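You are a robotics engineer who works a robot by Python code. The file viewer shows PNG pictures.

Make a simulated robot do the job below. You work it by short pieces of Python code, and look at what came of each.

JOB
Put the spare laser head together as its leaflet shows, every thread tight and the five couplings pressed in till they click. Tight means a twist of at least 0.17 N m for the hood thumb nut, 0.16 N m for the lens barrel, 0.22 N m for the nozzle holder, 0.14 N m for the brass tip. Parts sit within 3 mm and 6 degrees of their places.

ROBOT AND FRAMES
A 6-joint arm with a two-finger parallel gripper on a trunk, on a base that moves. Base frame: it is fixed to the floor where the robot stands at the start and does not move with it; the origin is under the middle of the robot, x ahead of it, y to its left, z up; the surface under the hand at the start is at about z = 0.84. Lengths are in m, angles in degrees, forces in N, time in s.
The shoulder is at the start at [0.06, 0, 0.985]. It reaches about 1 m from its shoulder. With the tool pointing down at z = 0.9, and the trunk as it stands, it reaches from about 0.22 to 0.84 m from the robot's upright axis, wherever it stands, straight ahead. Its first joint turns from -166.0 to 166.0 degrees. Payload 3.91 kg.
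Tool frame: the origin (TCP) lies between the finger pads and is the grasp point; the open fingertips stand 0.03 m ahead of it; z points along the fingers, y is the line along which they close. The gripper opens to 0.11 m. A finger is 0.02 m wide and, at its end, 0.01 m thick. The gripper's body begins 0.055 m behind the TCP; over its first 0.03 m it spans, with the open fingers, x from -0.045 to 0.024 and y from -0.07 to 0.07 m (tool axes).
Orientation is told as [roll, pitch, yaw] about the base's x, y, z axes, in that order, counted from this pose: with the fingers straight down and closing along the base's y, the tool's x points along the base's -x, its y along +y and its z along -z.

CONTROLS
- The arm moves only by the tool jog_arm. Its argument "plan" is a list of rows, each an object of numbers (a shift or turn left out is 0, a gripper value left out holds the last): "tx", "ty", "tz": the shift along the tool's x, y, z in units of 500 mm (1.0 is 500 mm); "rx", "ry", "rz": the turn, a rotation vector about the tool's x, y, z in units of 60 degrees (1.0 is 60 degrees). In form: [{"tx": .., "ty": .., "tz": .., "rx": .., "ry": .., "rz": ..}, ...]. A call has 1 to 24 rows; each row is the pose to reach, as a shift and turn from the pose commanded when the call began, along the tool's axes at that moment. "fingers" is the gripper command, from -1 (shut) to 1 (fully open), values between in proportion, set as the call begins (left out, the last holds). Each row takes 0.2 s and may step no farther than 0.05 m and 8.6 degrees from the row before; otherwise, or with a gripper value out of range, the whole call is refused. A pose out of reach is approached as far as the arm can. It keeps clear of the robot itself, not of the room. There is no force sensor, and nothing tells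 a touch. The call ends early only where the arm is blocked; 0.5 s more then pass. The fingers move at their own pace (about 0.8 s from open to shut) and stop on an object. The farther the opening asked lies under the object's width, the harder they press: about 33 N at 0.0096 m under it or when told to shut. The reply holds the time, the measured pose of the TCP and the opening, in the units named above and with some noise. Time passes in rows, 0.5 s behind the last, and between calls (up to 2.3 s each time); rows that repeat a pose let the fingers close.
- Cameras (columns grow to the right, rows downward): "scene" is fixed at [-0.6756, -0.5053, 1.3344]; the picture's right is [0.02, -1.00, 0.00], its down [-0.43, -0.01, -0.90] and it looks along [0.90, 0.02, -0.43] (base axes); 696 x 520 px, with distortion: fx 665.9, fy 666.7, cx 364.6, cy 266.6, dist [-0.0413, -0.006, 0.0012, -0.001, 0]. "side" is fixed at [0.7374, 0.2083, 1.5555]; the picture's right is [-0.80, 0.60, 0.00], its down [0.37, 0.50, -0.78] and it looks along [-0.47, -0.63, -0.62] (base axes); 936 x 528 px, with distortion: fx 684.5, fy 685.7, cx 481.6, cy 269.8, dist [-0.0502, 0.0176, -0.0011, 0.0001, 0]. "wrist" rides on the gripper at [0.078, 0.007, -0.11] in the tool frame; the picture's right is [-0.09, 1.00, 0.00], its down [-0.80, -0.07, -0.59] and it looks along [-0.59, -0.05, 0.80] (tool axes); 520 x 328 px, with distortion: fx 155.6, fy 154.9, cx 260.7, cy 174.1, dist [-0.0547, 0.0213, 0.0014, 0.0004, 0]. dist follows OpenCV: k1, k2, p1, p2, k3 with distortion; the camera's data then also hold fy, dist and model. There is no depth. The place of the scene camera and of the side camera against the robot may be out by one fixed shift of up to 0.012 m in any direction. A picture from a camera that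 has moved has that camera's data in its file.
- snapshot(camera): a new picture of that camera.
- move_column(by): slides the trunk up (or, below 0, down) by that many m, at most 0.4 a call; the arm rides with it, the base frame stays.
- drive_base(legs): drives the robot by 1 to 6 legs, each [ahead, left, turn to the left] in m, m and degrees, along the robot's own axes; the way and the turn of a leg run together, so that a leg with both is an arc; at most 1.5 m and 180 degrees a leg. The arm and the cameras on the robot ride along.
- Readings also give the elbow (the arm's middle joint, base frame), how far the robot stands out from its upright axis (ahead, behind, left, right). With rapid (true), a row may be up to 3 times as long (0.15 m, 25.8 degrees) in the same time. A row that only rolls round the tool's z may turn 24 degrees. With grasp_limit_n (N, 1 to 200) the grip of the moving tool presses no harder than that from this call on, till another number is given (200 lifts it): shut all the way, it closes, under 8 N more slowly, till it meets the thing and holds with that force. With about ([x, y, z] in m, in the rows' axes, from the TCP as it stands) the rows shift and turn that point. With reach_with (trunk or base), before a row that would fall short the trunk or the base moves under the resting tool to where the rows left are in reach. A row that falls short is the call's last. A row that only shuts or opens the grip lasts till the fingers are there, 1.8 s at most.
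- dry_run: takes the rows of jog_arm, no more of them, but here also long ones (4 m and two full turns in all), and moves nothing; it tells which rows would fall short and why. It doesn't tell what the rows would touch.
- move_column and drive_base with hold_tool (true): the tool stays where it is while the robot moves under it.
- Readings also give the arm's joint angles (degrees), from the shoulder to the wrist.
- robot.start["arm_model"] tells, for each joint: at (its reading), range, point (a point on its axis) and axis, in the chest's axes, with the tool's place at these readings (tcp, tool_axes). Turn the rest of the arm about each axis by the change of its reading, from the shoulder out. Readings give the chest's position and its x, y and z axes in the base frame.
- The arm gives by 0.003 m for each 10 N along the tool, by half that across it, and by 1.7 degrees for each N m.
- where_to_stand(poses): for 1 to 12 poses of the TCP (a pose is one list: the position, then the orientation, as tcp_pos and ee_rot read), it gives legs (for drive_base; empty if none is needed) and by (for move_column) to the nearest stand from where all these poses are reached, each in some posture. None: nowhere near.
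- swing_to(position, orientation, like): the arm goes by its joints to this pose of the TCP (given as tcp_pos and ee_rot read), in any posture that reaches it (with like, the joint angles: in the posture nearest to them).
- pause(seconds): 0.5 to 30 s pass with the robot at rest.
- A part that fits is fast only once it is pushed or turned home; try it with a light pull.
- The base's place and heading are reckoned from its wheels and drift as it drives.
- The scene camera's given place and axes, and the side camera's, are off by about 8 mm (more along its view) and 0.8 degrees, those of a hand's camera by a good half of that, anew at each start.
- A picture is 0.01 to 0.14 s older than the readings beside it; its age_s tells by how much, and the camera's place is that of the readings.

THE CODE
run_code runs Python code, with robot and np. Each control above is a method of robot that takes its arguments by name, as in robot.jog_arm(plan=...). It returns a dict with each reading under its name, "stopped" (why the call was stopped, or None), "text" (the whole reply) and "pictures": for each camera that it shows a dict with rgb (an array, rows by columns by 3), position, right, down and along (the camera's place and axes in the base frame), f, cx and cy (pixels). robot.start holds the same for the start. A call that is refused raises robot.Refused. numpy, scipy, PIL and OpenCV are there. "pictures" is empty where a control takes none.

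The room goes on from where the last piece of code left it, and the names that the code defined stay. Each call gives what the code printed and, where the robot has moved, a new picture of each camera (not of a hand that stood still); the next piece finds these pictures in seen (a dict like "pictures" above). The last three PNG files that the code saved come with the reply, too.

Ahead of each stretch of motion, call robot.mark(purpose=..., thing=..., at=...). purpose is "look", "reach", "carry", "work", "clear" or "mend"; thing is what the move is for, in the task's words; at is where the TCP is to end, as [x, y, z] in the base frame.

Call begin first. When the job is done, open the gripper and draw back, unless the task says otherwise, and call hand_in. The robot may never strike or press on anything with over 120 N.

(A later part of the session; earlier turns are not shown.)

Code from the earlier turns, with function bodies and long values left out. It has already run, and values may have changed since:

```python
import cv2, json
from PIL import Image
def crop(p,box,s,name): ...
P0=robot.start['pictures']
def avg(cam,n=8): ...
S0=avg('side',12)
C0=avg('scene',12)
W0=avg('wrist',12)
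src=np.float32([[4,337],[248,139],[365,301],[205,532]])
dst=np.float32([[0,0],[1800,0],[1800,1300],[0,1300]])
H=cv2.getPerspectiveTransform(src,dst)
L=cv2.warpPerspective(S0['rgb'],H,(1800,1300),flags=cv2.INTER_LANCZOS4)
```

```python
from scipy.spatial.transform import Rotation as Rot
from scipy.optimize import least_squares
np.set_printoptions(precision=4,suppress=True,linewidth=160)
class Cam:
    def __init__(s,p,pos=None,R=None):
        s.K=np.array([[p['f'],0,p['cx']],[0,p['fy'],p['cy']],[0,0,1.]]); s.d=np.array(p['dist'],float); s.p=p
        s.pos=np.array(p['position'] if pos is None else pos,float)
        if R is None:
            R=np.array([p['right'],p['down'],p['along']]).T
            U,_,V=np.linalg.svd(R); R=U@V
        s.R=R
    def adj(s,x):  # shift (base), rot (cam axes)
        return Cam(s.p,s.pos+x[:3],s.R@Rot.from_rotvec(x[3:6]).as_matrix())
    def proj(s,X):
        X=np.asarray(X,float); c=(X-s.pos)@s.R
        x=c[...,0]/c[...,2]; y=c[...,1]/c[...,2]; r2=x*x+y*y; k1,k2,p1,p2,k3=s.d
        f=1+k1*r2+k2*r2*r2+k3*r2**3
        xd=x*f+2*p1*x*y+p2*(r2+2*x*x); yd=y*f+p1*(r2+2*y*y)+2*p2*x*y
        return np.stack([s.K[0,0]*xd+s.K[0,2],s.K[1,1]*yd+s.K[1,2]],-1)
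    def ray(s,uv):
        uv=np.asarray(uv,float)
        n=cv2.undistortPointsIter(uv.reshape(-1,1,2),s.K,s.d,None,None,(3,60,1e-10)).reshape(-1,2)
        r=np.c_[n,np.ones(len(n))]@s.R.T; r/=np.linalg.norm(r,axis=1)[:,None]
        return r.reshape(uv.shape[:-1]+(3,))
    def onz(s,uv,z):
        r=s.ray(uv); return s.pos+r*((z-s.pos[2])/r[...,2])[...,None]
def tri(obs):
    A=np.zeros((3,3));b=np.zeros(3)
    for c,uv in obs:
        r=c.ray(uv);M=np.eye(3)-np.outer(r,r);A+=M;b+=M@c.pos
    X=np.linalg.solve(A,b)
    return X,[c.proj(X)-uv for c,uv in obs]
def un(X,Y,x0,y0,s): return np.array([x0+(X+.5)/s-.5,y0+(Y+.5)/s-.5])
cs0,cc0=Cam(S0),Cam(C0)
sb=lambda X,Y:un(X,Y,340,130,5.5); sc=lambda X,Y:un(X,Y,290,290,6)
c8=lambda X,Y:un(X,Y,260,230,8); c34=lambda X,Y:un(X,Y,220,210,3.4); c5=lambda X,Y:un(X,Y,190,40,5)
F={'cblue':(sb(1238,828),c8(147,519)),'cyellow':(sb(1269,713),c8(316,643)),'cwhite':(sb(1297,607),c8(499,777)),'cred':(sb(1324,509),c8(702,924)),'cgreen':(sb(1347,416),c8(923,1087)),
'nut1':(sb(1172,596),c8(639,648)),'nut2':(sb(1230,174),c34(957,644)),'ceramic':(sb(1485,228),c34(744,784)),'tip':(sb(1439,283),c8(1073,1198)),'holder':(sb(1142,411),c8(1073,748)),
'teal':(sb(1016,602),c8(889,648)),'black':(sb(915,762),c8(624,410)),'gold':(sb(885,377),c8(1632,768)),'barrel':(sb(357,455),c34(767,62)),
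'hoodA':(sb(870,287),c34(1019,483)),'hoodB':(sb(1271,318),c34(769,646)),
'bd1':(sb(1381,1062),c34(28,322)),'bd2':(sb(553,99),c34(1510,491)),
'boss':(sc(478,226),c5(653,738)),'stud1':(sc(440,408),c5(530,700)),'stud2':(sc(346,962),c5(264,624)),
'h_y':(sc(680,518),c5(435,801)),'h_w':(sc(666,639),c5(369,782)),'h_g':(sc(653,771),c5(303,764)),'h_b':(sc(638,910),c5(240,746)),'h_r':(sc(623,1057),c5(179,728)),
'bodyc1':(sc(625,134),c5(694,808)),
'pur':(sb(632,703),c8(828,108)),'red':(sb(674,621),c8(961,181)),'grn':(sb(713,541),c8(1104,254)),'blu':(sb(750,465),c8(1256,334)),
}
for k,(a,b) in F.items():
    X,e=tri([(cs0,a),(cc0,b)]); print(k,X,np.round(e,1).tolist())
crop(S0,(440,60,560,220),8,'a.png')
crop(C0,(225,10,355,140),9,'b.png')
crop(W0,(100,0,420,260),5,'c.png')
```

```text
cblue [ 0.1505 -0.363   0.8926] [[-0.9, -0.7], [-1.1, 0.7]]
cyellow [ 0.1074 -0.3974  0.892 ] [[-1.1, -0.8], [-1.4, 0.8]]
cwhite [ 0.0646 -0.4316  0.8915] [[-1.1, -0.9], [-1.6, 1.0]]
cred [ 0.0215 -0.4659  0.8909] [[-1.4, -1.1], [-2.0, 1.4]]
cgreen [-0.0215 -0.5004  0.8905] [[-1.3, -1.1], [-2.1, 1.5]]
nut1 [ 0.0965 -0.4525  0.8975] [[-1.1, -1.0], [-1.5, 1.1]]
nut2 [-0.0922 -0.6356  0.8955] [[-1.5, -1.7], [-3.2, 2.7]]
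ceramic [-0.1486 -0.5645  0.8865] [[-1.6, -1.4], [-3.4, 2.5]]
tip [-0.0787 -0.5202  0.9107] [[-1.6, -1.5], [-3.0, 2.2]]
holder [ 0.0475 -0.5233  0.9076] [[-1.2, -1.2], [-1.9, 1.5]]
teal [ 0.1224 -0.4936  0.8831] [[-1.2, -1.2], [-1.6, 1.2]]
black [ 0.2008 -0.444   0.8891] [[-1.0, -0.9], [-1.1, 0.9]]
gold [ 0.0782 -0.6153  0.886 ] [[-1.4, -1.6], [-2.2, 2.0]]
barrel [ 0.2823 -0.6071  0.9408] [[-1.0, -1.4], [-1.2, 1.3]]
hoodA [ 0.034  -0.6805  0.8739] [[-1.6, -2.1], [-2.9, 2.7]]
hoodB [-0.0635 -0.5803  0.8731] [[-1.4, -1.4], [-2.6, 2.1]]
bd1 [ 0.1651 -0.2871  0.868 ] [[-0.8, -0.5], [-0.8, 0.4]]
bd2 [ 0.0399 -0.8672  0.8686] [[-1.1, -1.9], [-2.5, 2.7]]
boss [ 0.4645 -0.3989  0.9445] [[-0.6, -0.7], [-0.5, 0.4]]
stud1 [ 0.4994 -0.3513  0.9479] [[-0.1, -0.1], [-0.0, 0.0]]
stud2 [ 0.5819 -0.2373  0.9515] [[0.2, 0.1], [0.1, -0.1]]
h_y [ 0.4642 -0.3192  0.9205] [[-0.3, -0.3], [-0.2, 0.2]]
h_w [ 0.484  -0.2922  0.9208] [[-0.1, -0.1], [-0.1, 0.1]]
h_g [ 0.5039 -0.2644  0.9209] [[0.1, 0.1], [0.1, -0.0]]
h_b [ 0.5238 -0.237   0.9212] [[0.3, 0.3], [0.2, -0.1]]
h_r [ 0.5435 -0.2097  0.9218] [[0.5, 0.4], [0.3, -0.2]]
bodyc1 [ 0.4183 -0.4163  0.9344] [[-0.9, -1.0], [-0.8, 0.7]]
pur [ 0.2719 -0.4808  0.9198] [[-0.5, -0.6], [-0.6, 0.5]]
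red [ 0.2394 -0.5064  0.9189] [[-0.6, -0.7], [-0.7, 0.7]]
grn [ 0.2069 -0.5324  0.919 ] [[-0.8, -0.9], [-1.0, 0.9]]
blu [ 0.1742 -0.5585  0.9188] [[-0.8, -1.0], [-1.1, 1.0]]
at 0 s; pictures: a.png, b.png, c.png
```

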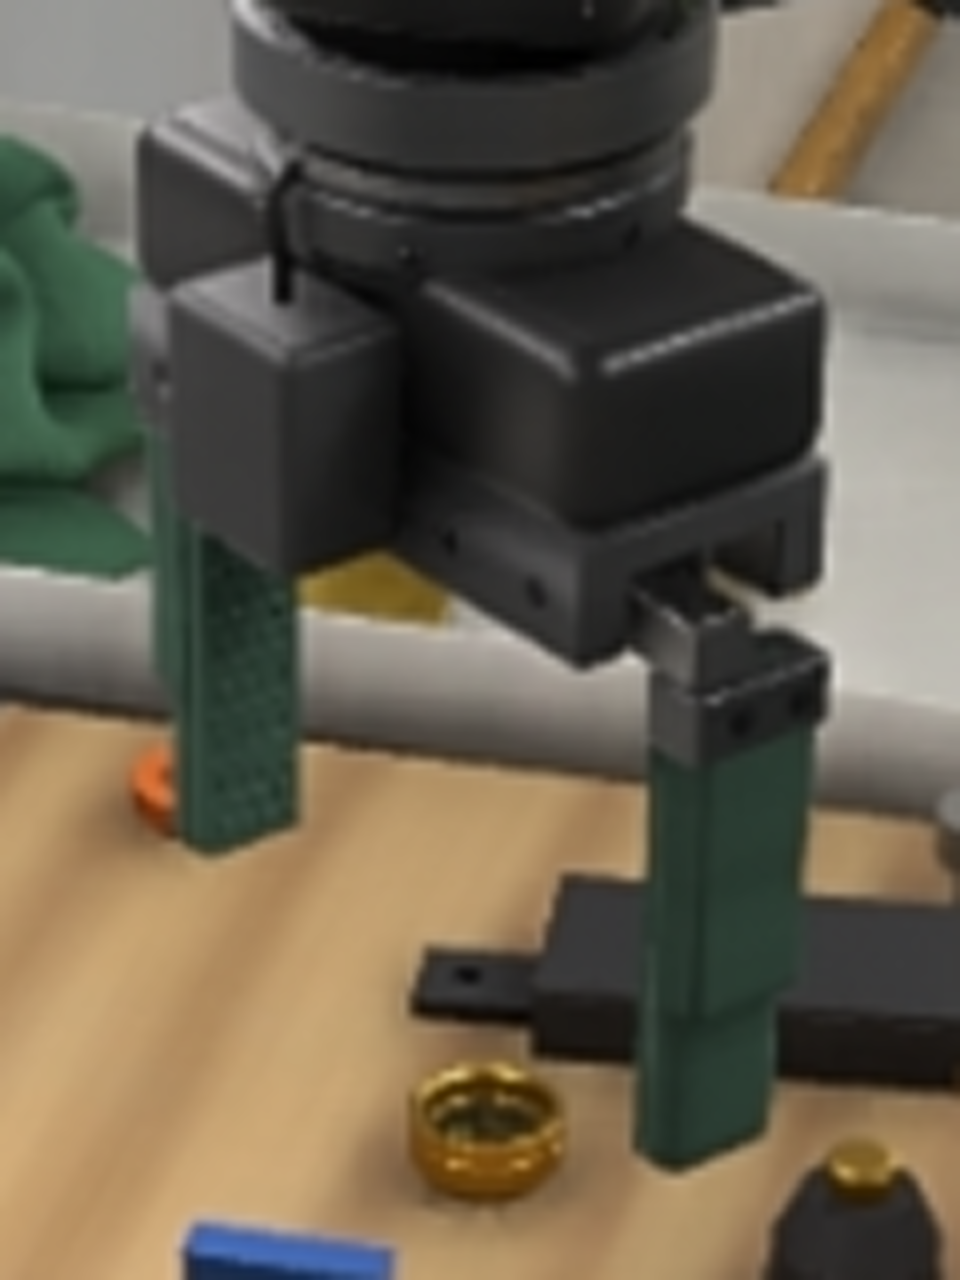

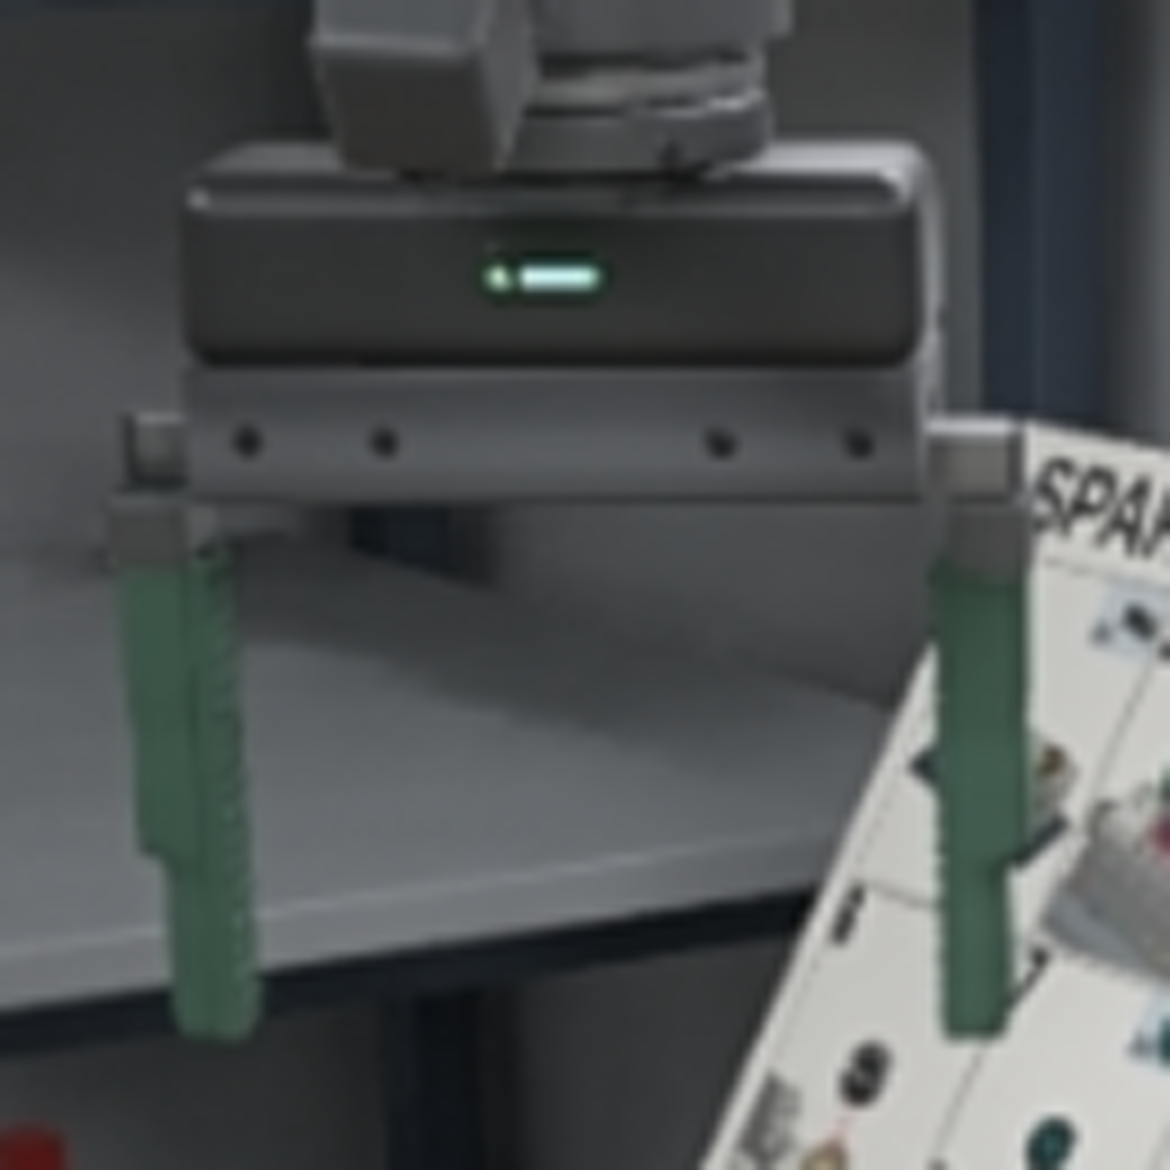

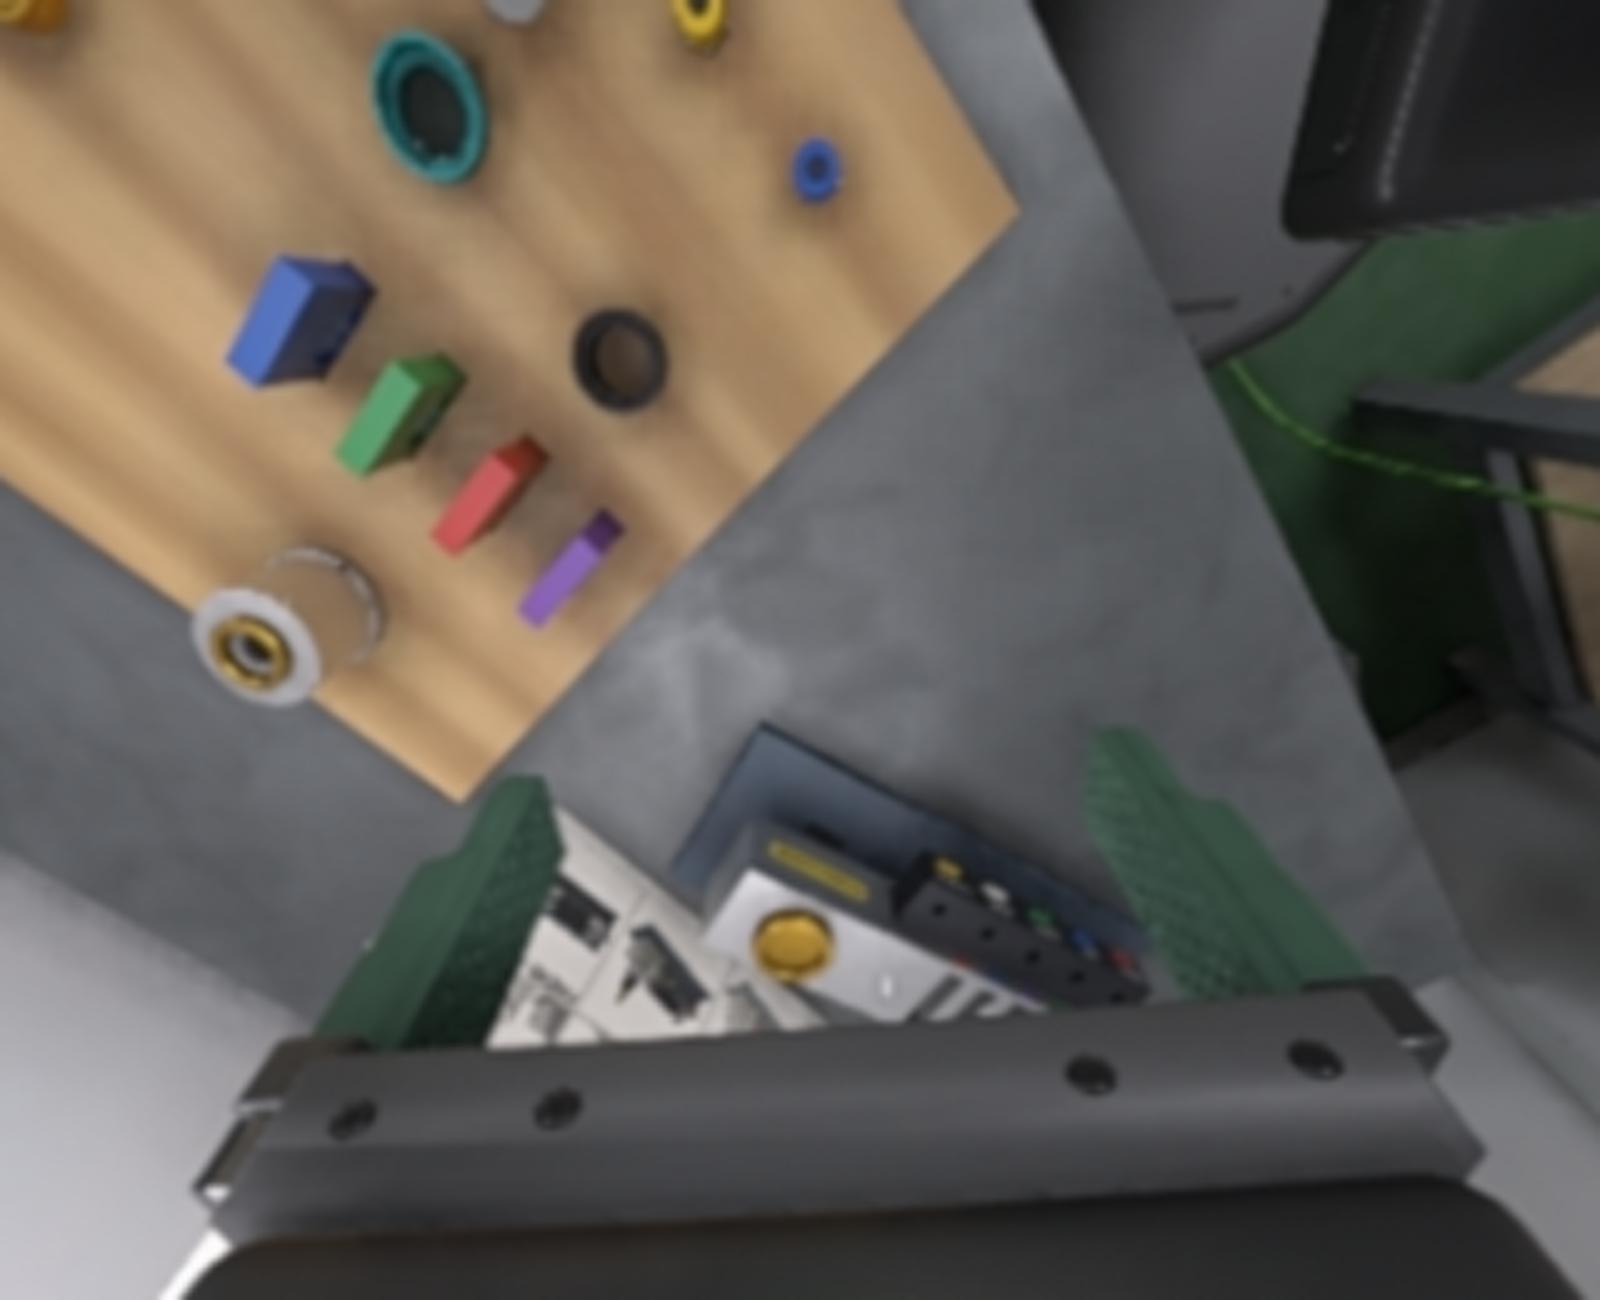

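```python
rs=[robot.snapshot(camera='wrist') for i in range(10)]
print(rs[0]['text'])
for r in rs: print(r.get('clock'),r.get('tcp_pos'),r.get('ee_rot'),r.get('gripper_width'),r.get('joint angles'),r['pictures']['wrist']['position'],r['pictures']['wrist']['along'])
for k,(a,b) in {'lBR':((365,301),c5(1048,1025)),'lTR':((248,139),c5(1413,238)),'lTL':((4,337),c5(745,85))}.items():
    print(k,tri([(cs0,np.array(a,float)),(cc0,b)]))
import inspect
print([m for m in dir(robot) if not m.startswith('_')])
```

```text
taken
None None None None None [ 0.1845 -0.3757  1.2338] [ 0.5928 -0.0527 -0.8036]
None None None None None [ 0.1845 -0.3757  1.2338] [ 0.5928 -0.0527 -0.8036]
None None None None None [ 0.1845 -0.3757  1.2338] [ 0.5928 -0.0527 -0.8036]
None None None None None [ 0.1845 -0.3757  1.2338] [ 0.5928 -0.0527 -0.8036]
None None None None None [ 0.1845 -0.3757  1.2338] [ 0.5928 -0.0527 -0.8036]
None None None None None [ 0.1845 -0.3757  1.2338] [ 0.5928 -0.0527 -0.8036]
None None None None None [ 0.1845 -0.3757  1.2338] [ 0.5928 -0.0527 -0.8036]
None None None None None [ 0.1845 -0.3757  1.2338] [ 0.5928 -0.0527 -0.8036]
None None None None None [ 0.1845 -0.3757  1.2338] [ 0.5928 -0.0527 -0.8036]
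None None None None None [ 0.1845 -0.3757  1.2338] [ 0.5928 -0.0527 -0.8036]
lBR (array([ 0.4023, -0.5406,  0.8595]), [array([-1.0123, -1.1898]), array([-0.9928,  0.9411])])
lTR (array([ 0.4873, -0.6623,  1.1166]), [array([-1.3703, -2.8374]), array([-1.2566,  2.1782])])
lTL (array([ 0.8227, -0.4145,  1.1216]), [array([-0.7589, -1.0581]), array([-0.292 ,  0.4611])])
['Refused', 'start']
at 0 s; pictures: none, as the robot has not moved
```

```python
crop(C0,(200,160,370,260),10,'a.png')
crop(S0,(310,370,430,510),10,'b.png')
crop(W0,(215,130,345,215),12,'c.png')
```

```text
at 0 s; pictures: a.png, b.png, c.png
```

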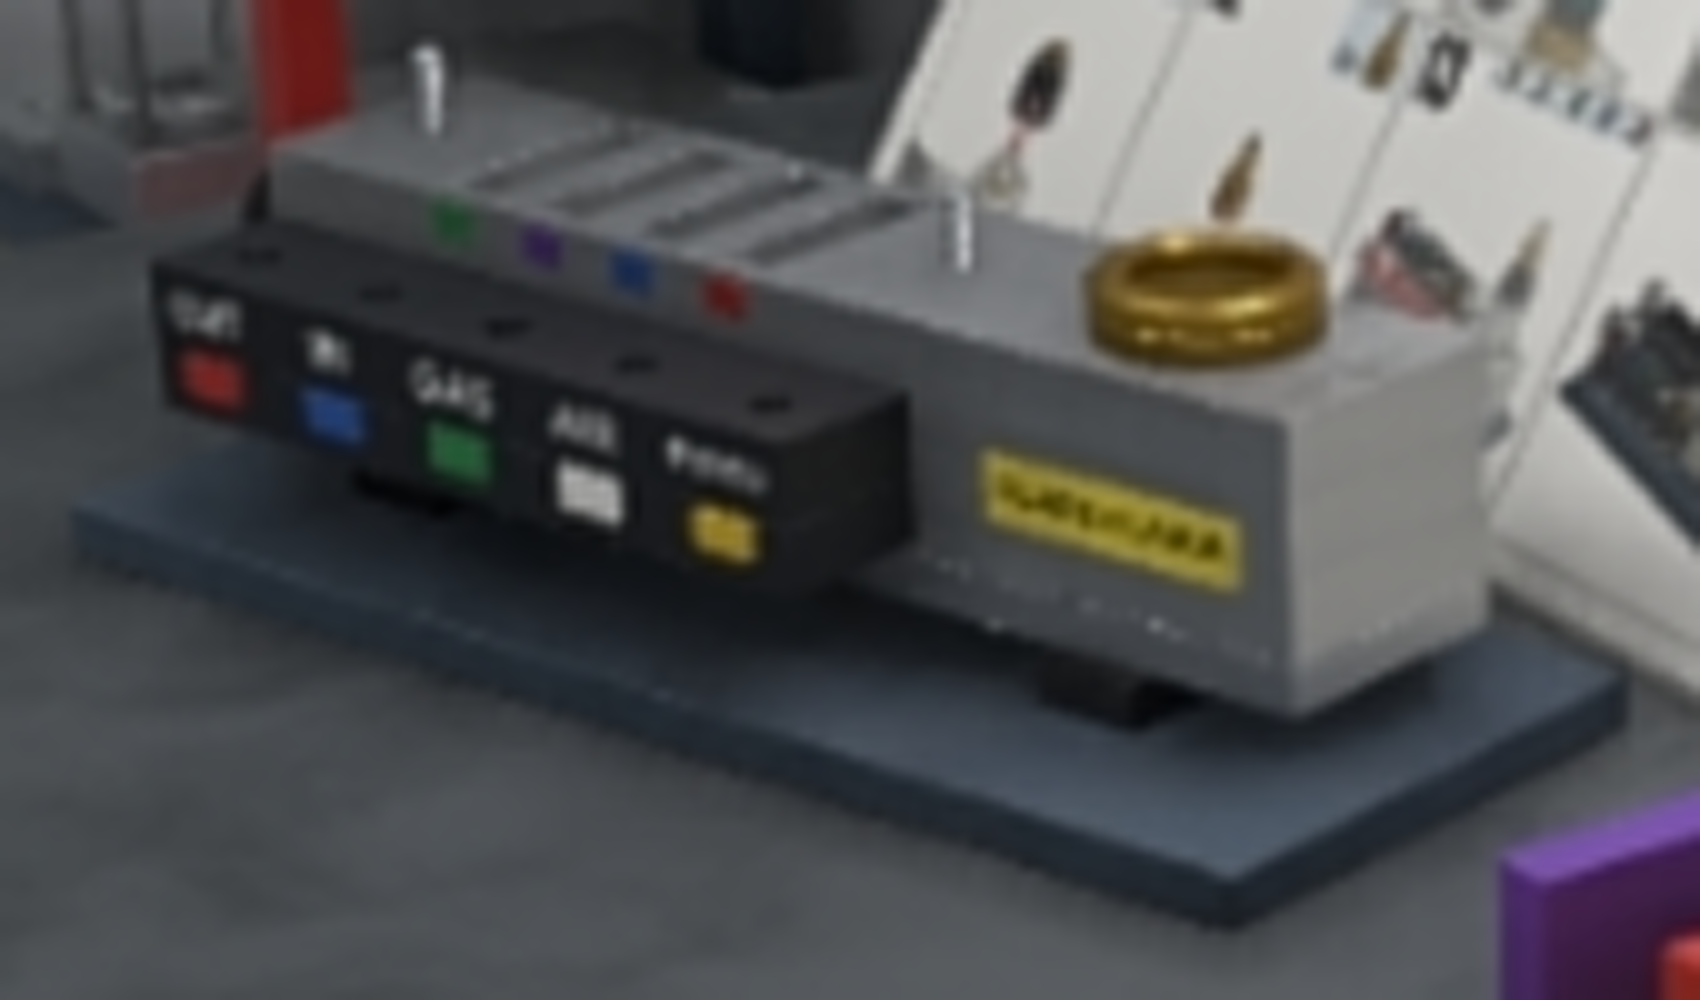

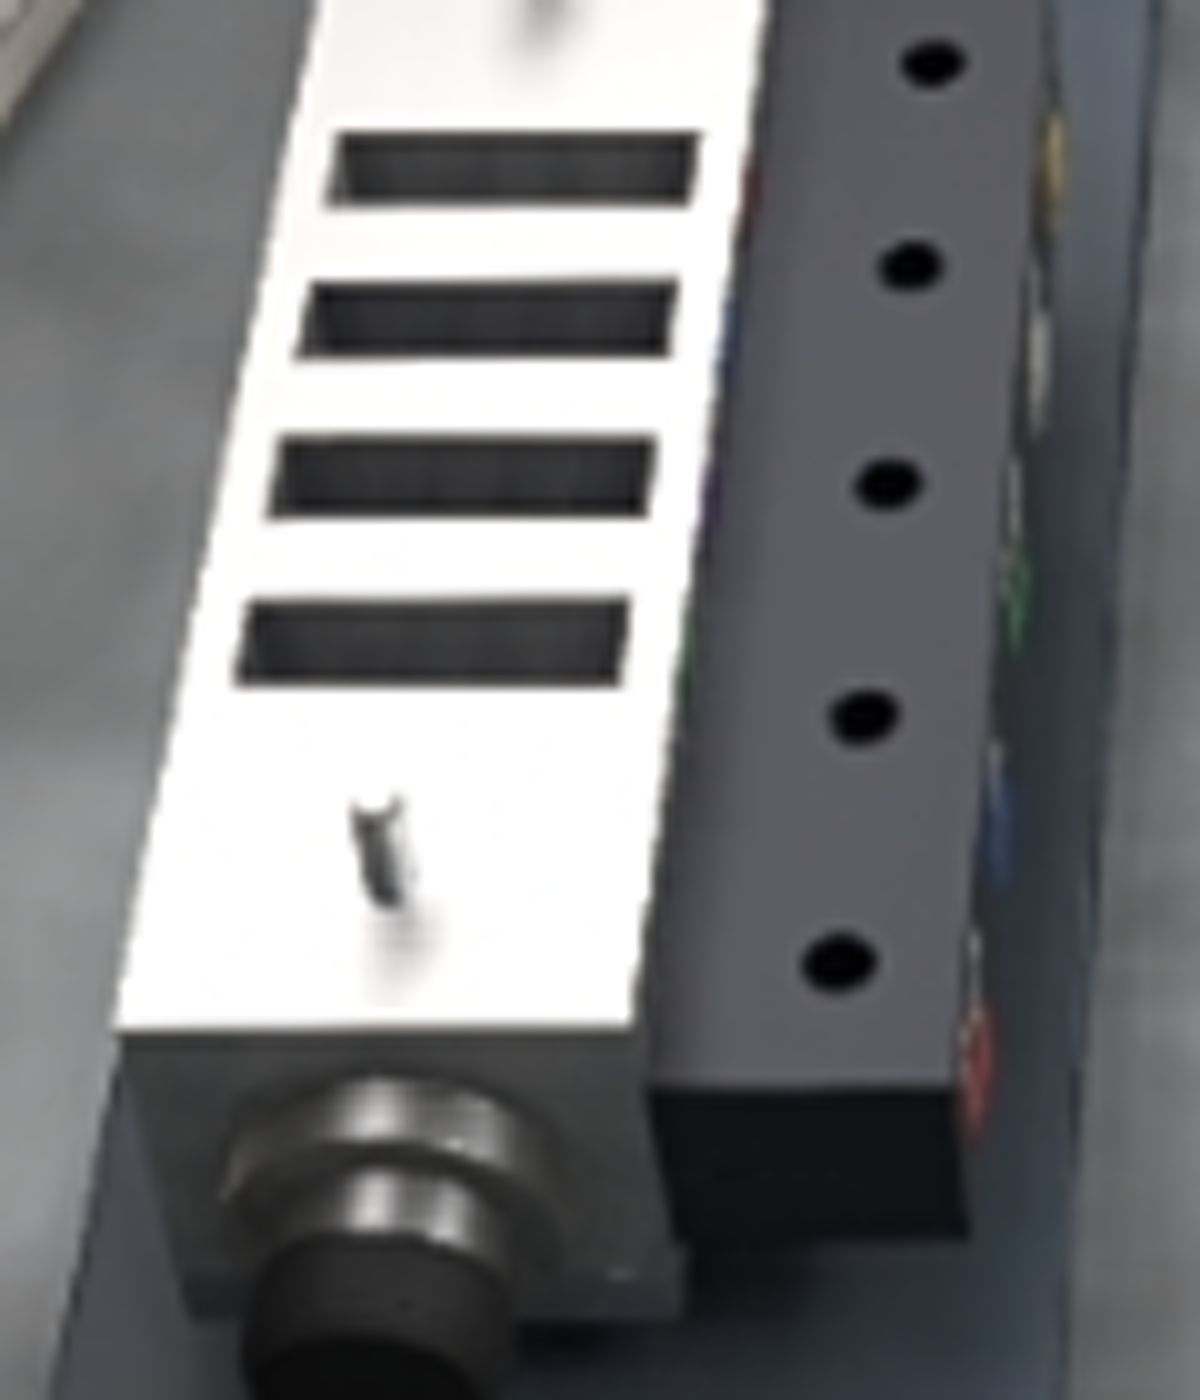

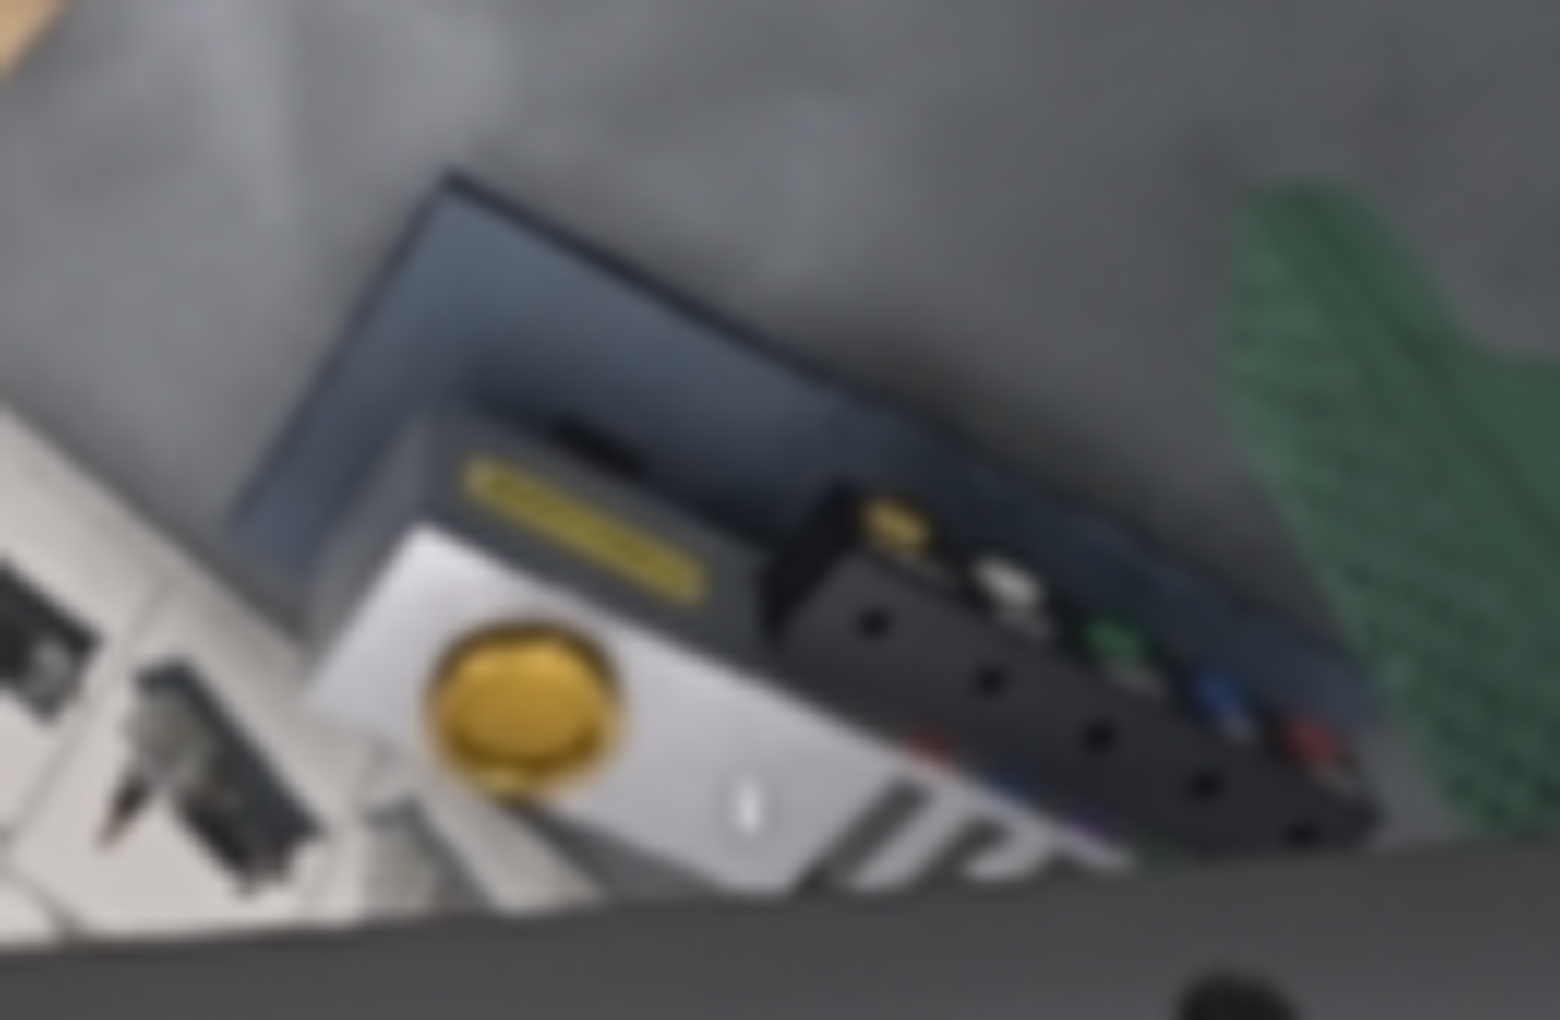

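```python
R0=np.diag([-1.,1,-1])
def Rof(e): return Rot.from_euler('xyz',e,degrees=True).as_matrix()@R0
def eof(R): return Rot.from_matrix(R@R0.T).as_euler('xyz',degrees=True)
cw0=Cam(W0)
Rt=Rof(robot.start['ee_rot']); pt=np.array(robot.start['tcp_pos'])
HE_p=Rt.T@(cw0.pos-pt); HE_R=Rt.T@cw0.R
print(HE_p,HE_R.T)
FR={0:dict(p=pt,R=Rt,w=0.1098)}
PAR={}; PRI={}; PT={}; OBS=[]
def par(n,v,sig=None):
    PAR[n]=np.atleast_1d(np.array(v,float)).copy()
    if sig is not None: PRI[n]=(PAR[n].copy(),np.ones(len(PAR[n]))*sig)
par('side',np.zeros(6),np.array([.01]*3+[.012]*3)); par('scene',np.zeros(6),np.array([.01]*3+[.012]*3)); par('wrist',np.zeros(6),np.array([.004]*3+[.007]*3))
par('f0',np.zeros(6),np.array([.0006]*3+[.0015]*3))
def fpose(f,P=None):
    P=PAR if P is None else P
    x=P.get('f%s'%f,np.zeros(6)); return FR[f]['p']+x[:3],Rot.from_rotvec(x[3:]).as_matrix()@FR[f]['R']
def wcam(p,R,P=None):
    P=PAR if P is None else P
    x=P['wrist']; return Cam(W0,p+R@(HE_p+x[:3]),R@HE_R@Rot.from_rotvec(x[3:]).as_matrix())
def cam(n,f=0,P=None):
    P=PAR if P is None else P
    if n=='side': return cs0.adj(P['side'])
    if n=='scene': return cc0.adj(P['scene'])
    return wcam(*fpose(f,P),P)
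def wpt(n,X,zg=None):
    if zg is None:
        par(n,X,.05); PT[n]=('w',lambda P,w,n=n:P[n])
    else:
        if zg not in PAR: par(zg,X[2],.05)
        par(n,X[:2],.05); PT[n]=('w',lambda P,w,n=n,zg=zg:np.r_[P[n],P[zg]])
def ob(c,f,n,uv,s=.25): OBS.append((c,f,n,np.array(uv,float),s))
def X(n): return PT[n][1](PAR,0)
def resid(P,verbose=False):
    cams={};poses={};out=[];grp={}
    for i,(c,f,n,uv,s) in enumerate(OBS):
        k,fn=PT[n]; x=fn(P,FR[f]['w'])
        if k=='t':
            if f not in poses: poses[f]=fpose(f,P)
            x=poses[f][0]+poses[f][1]@x
        grp.setdefault((c,f if c=='wrist' else 0),[]).append((i,x,uv,s))
    E=np.zeros((len(OBS),2))
    for (c,f),l in grp.items():
        idx=[a[0] for a in l]; e=cam(c,f,P).proj(np.array([a[1] for a in l]))-np.array([a[2] for a in l])
        E[idx]=e if verbose else e/np.array([a[3] for a in l])[:,None]
    if verbose: return E
    return np.concatenate([E.ravel()]+[(P[n]-m)/s for n,(m,s) in PRI.items()]+[np.atleast_1d(g(P)) for g in EXTRA])
EXTRA=[]
def solve(thr=2.5,only=None):
    global COV,NAMES
    names=list(PAR) if only is None else only; sz=np.cumsum([0]+[len(PAR[n]) for n in names])
    def unp(x):
        P=dict(PAR); P.update({n:x[sz[i]:sz[i+1]] for i,n in enumerate(names)}); return P
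    r=least_squares(lambda x:resid(unp(x)),np.concatenate([PAR[n] for n in names]),x_scale=1e-3,loss='soft_l1',f_scale=2,max_nfev=15)
    PAR.update(unp(r.x)); COV=np.linalg.pinv(r.jac.T@r.jac); NAMES={n:slice(sz[i],sz[i+1]) for i,n in enumerate(names)}
    E=resid(PAR,True); print('rms px',np.sqrt((E**2).mean()),'cost',r.cost,'n',len(OBS))
    for o,e in zip(OBS,E):
        if np.abs(e).max()>thr*o[4]: print('  out',o[:3],e)
def sd(n): return np.sqrt(np.diag(COV)[NAMES[n]])
s10=lambda X,Y:un(X,Y,310,370,10); c10=lambda X,Y:un(X,Y,200,160,10); w12=lambda X,Y:un(X,Y,215,130,12); w5=lambda X,Y:un(X,Y,100,0,5)
F['h_y']=(s10(933,63),c10(770,403));F['h_w']=(s10(910,266),c10(636,363));F['h_g']=(s10(888,484),c10(507,327));F['h_b']=(s10(865,716),c10(380,292));F['h_r']=(s10(839,962),c10(257,256))
F['bodyc1']=(sc(625,134),c10(1286,418)); F['boss']=(sc(478,226),c10(1207,272)); F['stud1']=(sc(440,406),c10(958,198)); F['stud2']=(s10(376,800),c10(428,50))
F['bodyc3']=(s10(632,1027),c10(272,153)); F['plate1']=(sc(825,287),c10(1228,880))
F['lBR']=(sb(139,940),c8(1120,123))
ZG={**{k:'zc' for k in['cblue','cyellow','cwhite','cred','cgreen']},**{k:'zh' for k in['h_y','h_w','h_g','h_b','h_r']},'nut1':'zn','nut2':'zn','hoodA':'zhood','hoodB':'zhood','bd1':'zb','bd2':'zb','stud1':'zs','stud2':'zs','bodyc1':'zbody','bodyc3':'zbody',**{k:'zcart' for k in['pur','red','grn','blu']}}
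for k,(a,b) in F.items():
    x,_=tri([(cs0,a),(cc0,b)]); wpt(k,x,ZG.get(k))
    s=.4 if k in('boss','stud1','stud2','gold','black','teal','barrel','bd1','bd2','lBR','plate1','bodyc3','holder') else .2
    ob('side',0,k,a,s); ob('scene',0,k,b,s)
for k,uv,s in [('h_y',w12(873,623),.2),('h_w',w12(990,680),.2),('h_g',w12(1099,735),.2),('h_b',w12(1203,785),.2),('bodyc1',w12(420,522),.3),('cblue',w5(817,168),.2),('bd1',w5(1021,211),.3),('barrel',w5(250,653),.4),('black',w5(619,361),.4),('teal',w5(427,109),.5),('pur',w5(561,583),.4),('red',w5(473,509),.4),('grn',w5(378,421),.4),('blu',w5(272,322),.4)]:
    ob('wrist',0,k,uv,s)
par('scr',[.02,.026,.047,-.063],.02)
for n,(i,sg) in {'s-2':(2,-1),'s-1':(1,-1),'s+1':(1,1),'s+2':(2,1)}.items():
    PT[n]=('t',lambda P,w,i=i,sg=sg:np.array([P['scr'][0],sg*P['scr'][i],P['scr'][3]]))
    PT['b'+n]=('t',lambda P,w,i=i,sg=sg:np.array([-P['scr'][0],sg*P['scr'][i],P['scr'][3]]))
c9=lambda X,Y:un(X,Y,225,10,9); s8=lambda X,Y:un(X,Y,440,60,8)
for n,a,b in [('s-2',w5(352,1118),c9(859,443)),('s-1',w5(558,1108),c9(720,443)),('s+1',w5(1091,1074),c9(384,441)),('s+2',w5(1314,1059),c9(246,441))]:
    ob('wrist',0,n,a,.3); ob('scene',0,n,b,.2)
ob('side',0,'bs+1',s8(450,540),.3); ob('side',0,'bs+2',s8(535,593),.3)
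for sx in(-1,1):
  for sy in(-1,1):
    for o in(0,1):
        PT['tip%+d%+d%d'%(sx,sy,o)]=('t',lambda P,w,sx=sx,sy=sy,o=o:np.array([sx*.01,sy*(w/2+o*.01),.03]))
for n,uv in [('tip-1+11',s8(676,1174)),('tip+1+11',s8(770,1140)),('tip-1+10',s8(635,1150)),('tip-1-10',s8(210,860)),('tip+1-10',s8(300,824)),('tip-1-11',s8(176,842))]: ob('side',0,n,uv,.6)
for n,uv in [('tip+1-10',c9(945,1040)),('tip+1-11',c9(1003,1040)),('tip+1+11',c9(174,1040))]: ob('scene',0,n,uv,.6)
for n,uv in [('tip+1-10',w5(543,776)),('tip+1-11',w5(498,776)),('tip+1+10',w5(1092,729)),('tip+1+11',w5(1138,725))]: ob('wrist',0,n,uv,.7)
solve()
for n in PAR: print(n,PAR[n],sd(n))
```

```text
[ 0.0785  0.0075 -0.1112] [[-0.088   0.9961  0.0022]
 [-0.8005 -0.0694 -0.5953]
 [-0.5928 -0.0541  0.8035]]
rms px 0.6634398675337025 cost 321.7459573495347 n 105
  out ('side', 0, 'nut2') [ 0.1051 -0.9319]
  out ('side', 0, 'tip') [-0.6841 -0.1887]
  out ('side', 0, 'hoodA') [-0.5691 -0.8134]
  out ('scene', 0, 'hoodA') [-0.2874  0.5754]
  out ('scene', 0, 'stud1') [-0.1029 -1.442 ]
  out ('side', 0, 'h_r') [0.0727 0.5267]
  out ('scene', 0, 'h_r') [0.5087 0.2605]
  out ('side', 0, 'pur') [0.1453 0.9914]
  out ('wrist', 0, 'h_y') [1.3828 0.1079]
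  out ('wrist', 0, 'h_w') [1.2436 0.1513]
  out ('wrist', 0, 'h_g') [1.3441 0.08  ]
  out ('wrist', 0, 'h_b') [1.4051 0.169 ]
  out ('wrist', 0, 'bodyc1') [1.2865 0.5084]
  out ('wrist', 0, 'red') [ 0.0587 -1.5554]
  out ('wrist', 0, 's-2') [ 0.0082 -1.4339]
  out ('wrist', 0, 's-1') [-0.354 -1.337]
  out ('wrist', 0, 's+1') [-1.0481 -0.525 ]
  out ('scene', 0, 's+2') [-0.7017  0.1162]
  out ('side', 0, 'bs+1') [ 1.8524 -0.8924]
  out ('side', 0, 'bs+2') [ 2.7106 -0.7167]
  out ('side', 0, 'tip-1+11') [0.0417 1.6789]
  out ('scene', 0, 'tip+1-10') [-1.1523  1.5535]
  out ('scene', 0, 'tip+1-11') [-0.5624  1.5897]
  out ('wrist', 0, 'tip+1-10') [ 1.5927 -2.9724]
  out ('wrist', 0, 'tip+1-11') [ 1.3039 -2.1663]
  out ('wrist', 0, 'tip+1+10') [-0.7658 -2.0892]
  out ('wrist', 0, 'tip+1+11') [ 0.038  -2.0092]
side [-0.0007  0.0036 -0.0001  0.0028 -0.0035 -0.0039] [0.0061 0.005  0.0059 0.0014 0.0033 0.0032]
scene [ 0.0024  0.0036 -0.0037  0.0001  0.0023  0.004 ] [0.0063 0.0052 0.0058 0.0022 0.0036 0.002 ]
wrist [ 0.0034 -0.0033 -0.0012 -0.0011  0.0028  0.0017] [0.001  0.0004 0.0007 0.0032 0.003  0.003 ]
f0 [ 0.0093  0.0055  0.0097  0.0022 -0.0009  0.0002] [0.0051 0.0041 0.0057 0.0016 0.0015 0.0015]
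zc [0.8917] [0.0059]
cblue [ 0.1495 -0.3638] [0.0051 0.0041]
cyellow [ 0.1064 -0.3979] [0.0052 0.0041]
cwhite [ 0.0636 -0.4319] [0.0052 0.0042]
cred [ 0.0206 -0.4662] [0.0052 0.0042]
cgreen [-0.0225 -0.5005] [0.0052 0.0042]
zn [0.897] [0.0059]
nut1 [ 0.0958 -0.4529] [0.0052 0.0042]
nut2 [-0.0927 -0.6355] [0.0054 0.0044]
ceramic [-0.1483 -0.5646  0.8873] [0.0054 0.0044 0.006 ]
tip [-0.0786 -0.5207  0.9112] [0.0053 0.0043 0.0059]
holder [ 0.0472 -0.5234  0.9075] [0.0052 0.0042 0.0059]
teal [ 0.1218 -0.494   0.8831] [0.0052 0.0042 0.006 ]
black [ 0.2001 -0.4445  0.8888] [0.0052 0.0042 0.006 ]
gold [ 0.0782 -0.6154  0.8859] [0.0053 0.0044 0.006 ]
barrel [ 0.2822 -0.6075  0.9402] [0.0053 0.0044 0.0059]
zhood [0.8739] [0.006]
hoodA [ 0.0343 -0.681 ] [0.0054 0.0045]
hoodB [-0.0638 -0.5803] [0.0053 0.0043]
zb [0.8679] [0.006]
bd1 [ 0.1648 -0.2878] [0.0051 0.0041]
bd2 [ 0.0405 -0.8673] [0.0056 0.0049]
boss [ 0.4646 -0.3988  0.9441] [0.0053 0.0044 0.006 ]
zs [0.9488] [0.006]
stud1 [ 0.4994 -0.3511] [0.0053 0.0044]
stud2 [ 0.5814 -0.2383] [0.0055 0.0045]
zh [0.9194] [0.006]
h_y [ 0.4635 -0.32  ] [0.0053 0.0043]
h_w [ 0.4834 -0.2929] [0.0053 0.0043]
h_g [ 0.5032 -0.2656] [0.0053 0.0043]
h_b [ 0.5228 -0.2382] [0.0054 0.0043]
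h_r [ 0.5429 -0.2106] [0.0054 0.0044]
zbody [0.9327] [0.0059]
bodyc1 [ 0.4176 -0.4168] [0.0052 0.0043]
zcart [0.9182] [0.0059]
pur [ 0.272 -0.481] [0.0052 0.0042]
red [ 0.2393 -0.5067] [0.0052 0.0042]
grn [ 0.2069 -0.5326] [0.0052 0.0043]
blu [ 0.1743 -0.5585] [0.0052 0.0043]
bodyc3 [ 0.569  -0.2083] [0.0055 0.0044]
plate1 [ 0.3731 -0.4079  0.8657] [0.0053 0.0043 0.006 ]
lBR [ 0.4018 -0.5414  0.8585] [0.0053 0.0045 0.0061]
scr [ 0.0214  0.0255  0.0466 -0.0653] [0.001  0.0002 0.0003 0.0006]
at 0 s; pictures: none, as the robot has not moved
```

```python
def rob(r,k=2.): return np.sign(r)*np.sqrt(2*k*k*(np.sqrt(1+(r/k)**2)-1))
def solve(thr=2.5,only=None,nfev=15):
    global COV,NAMES
    names=list(PAR) if only is None else only; sz=np.cumsum([0]+[len(PAR[n]) for n in names])
    def unp(x):
        P=dict(PAR); P.update({n:x[sz[i]:sz[i+1]] for i,n in enumerate(names)}); return P
    def fun(x):
        r=resid(unp(x)); m=2*len(OBS); r[:m]=rob(r[:m]); return r
    r=least_squares(fun,np.concatenate([PAR[n] for n in names]),x_scale=1e-3,max_nfev=nfev)
    PAR.update(unp(r.x)); COV=np.linalg.pinv(r.jac.T@r.jac); NAMES={n:slice(sz[i],sz[i+1]) for i,n in enumerate(names)}
    E=resid(PAR,True); print('rms px',np.sqrt((E**2).mean()),'cost',r.cost,'n',len(OBS))
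    for o,e in zip(OBS,E):
        if np.abs(e).max()>thr*o[4]: print('  out',o[:3],e)
for n in('side','scene'): PRI[n]=(np.zeros(6),np.array([.015]*3+[.014]*3))
for n in PRI:
    if n not in('side','scene','wrist','f0'): PRI[n]=(PRI[n][0],PRI[n][1]*10)
solve(nfev=40)
for n in ['side','scene','wrist','f0','scr','zb','zh','zbody','h_y','pur']: print(n,PAR[n],sd(n))
def overlay(p,c,pts,box,s,name,lines=()):
    x0,y0,x1,y1=box
    im=cv2.resize(np.ascontiguousarray(p['rgb'][y0:y1,x0:x1]),None,fx=s,fy=s,interpolation=cv2.INTER_CUBIC)
    T=lambda X:((c.proj(np.array(X))-[x0,y0]+.5)*s-.5)
    for X_ in pts:
        u=T(X_); 
        if np.all(np.abs(u)<1e4): cv2.circle(im,tuple(np.round(u*16).astype(int)),40,(255,0,255),-1,cv2.LINE_AA,4)
    for l in lines:
        cv2.polylines(im,[np.round(T(l)*16).astype(np.int32)],False,(255,0,255),1,cv2.LINE_AA,4)
    if name: Image.fromarray(im).save(name)
    return im
def allpts(f):
    p,R=fpose(f); return [fn(PAR,FR[f]['w']) if k=='w' else p+R@fn(PAR,FR[f]['w']) for n,(k,fn) in PT.items()]
overlay(W0,cam('wrist',0),allpts(0),(100,0,420,260),5,'a.png')
overlay(S0,cam('side',0),allpts(0),(440,60,560,220),8,'b.png')
overlay(C0,cam('scene',0),allpts(0),(225,10,355,140),9,'c.png');
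```

```text
rms px 0.3044910889408773 cost 80.73896126363995 n 105
  out ('side', 0, 'hoodA') [-0.4282 -0.9934]
  out ('scene', 0, 'bodyc1') [0.0328 0.5712]
  out ('side', 0, 'pur') [0.2078 0.8717]
  out ('side', 0, 'red') [0.1435 0.5701]
  out ('scene', 0, 'red') [ 0.1808 -0.6201]
  out ('side', 0, 'grn') [0.1419 0.639 ]
  out ('side', 0, 'blu') [0.18   0.7457]
  out ('wrist', 0, 'pur') [-1.0096 -0.3682]
  out ('wrist', 0, 'blu') [-1.0907  0.023 ]
side [-0.0086 -0.0044 -0.0139  0.0049  0.0002 -0.0054] [0.0027 0.0028 0.0021 0.001  0.0025 0.0025]
scene [ 0.0003  0.0079 -0.0073 -0.0097  0.0111  0.0049] [0.0038 0.0028 0.002  0.0017 0.0028 0.0015]
wrist [ 0.0049 -0.0041  0.002  -0.0008  0.0095  0.0048] [0.0005 0.0002 0.0006 0.0023 0.0022 0.0018]
f0 [ 0.     -0.      0.      0.0001  0.0007  0.0001] [0.0006 0.0006 0.0006 0.0012 0.0014 0.0015]
scr [ 0.024   0.025   0.0456 -0.0636] [0.0004 0.0001 0.0002 0.0005]
zb [0.8586] [0.0013]
zh [0.9062] [0.0011]
zbody [0.92] [0.0011]
h_y [ 0.452  -0.3273] [0.0012 0.001 ]
pur [ 0.2613 -0.4859] [0.0009 0.0009]
at 0 s; pictures: a.png, b.png, c.png
```

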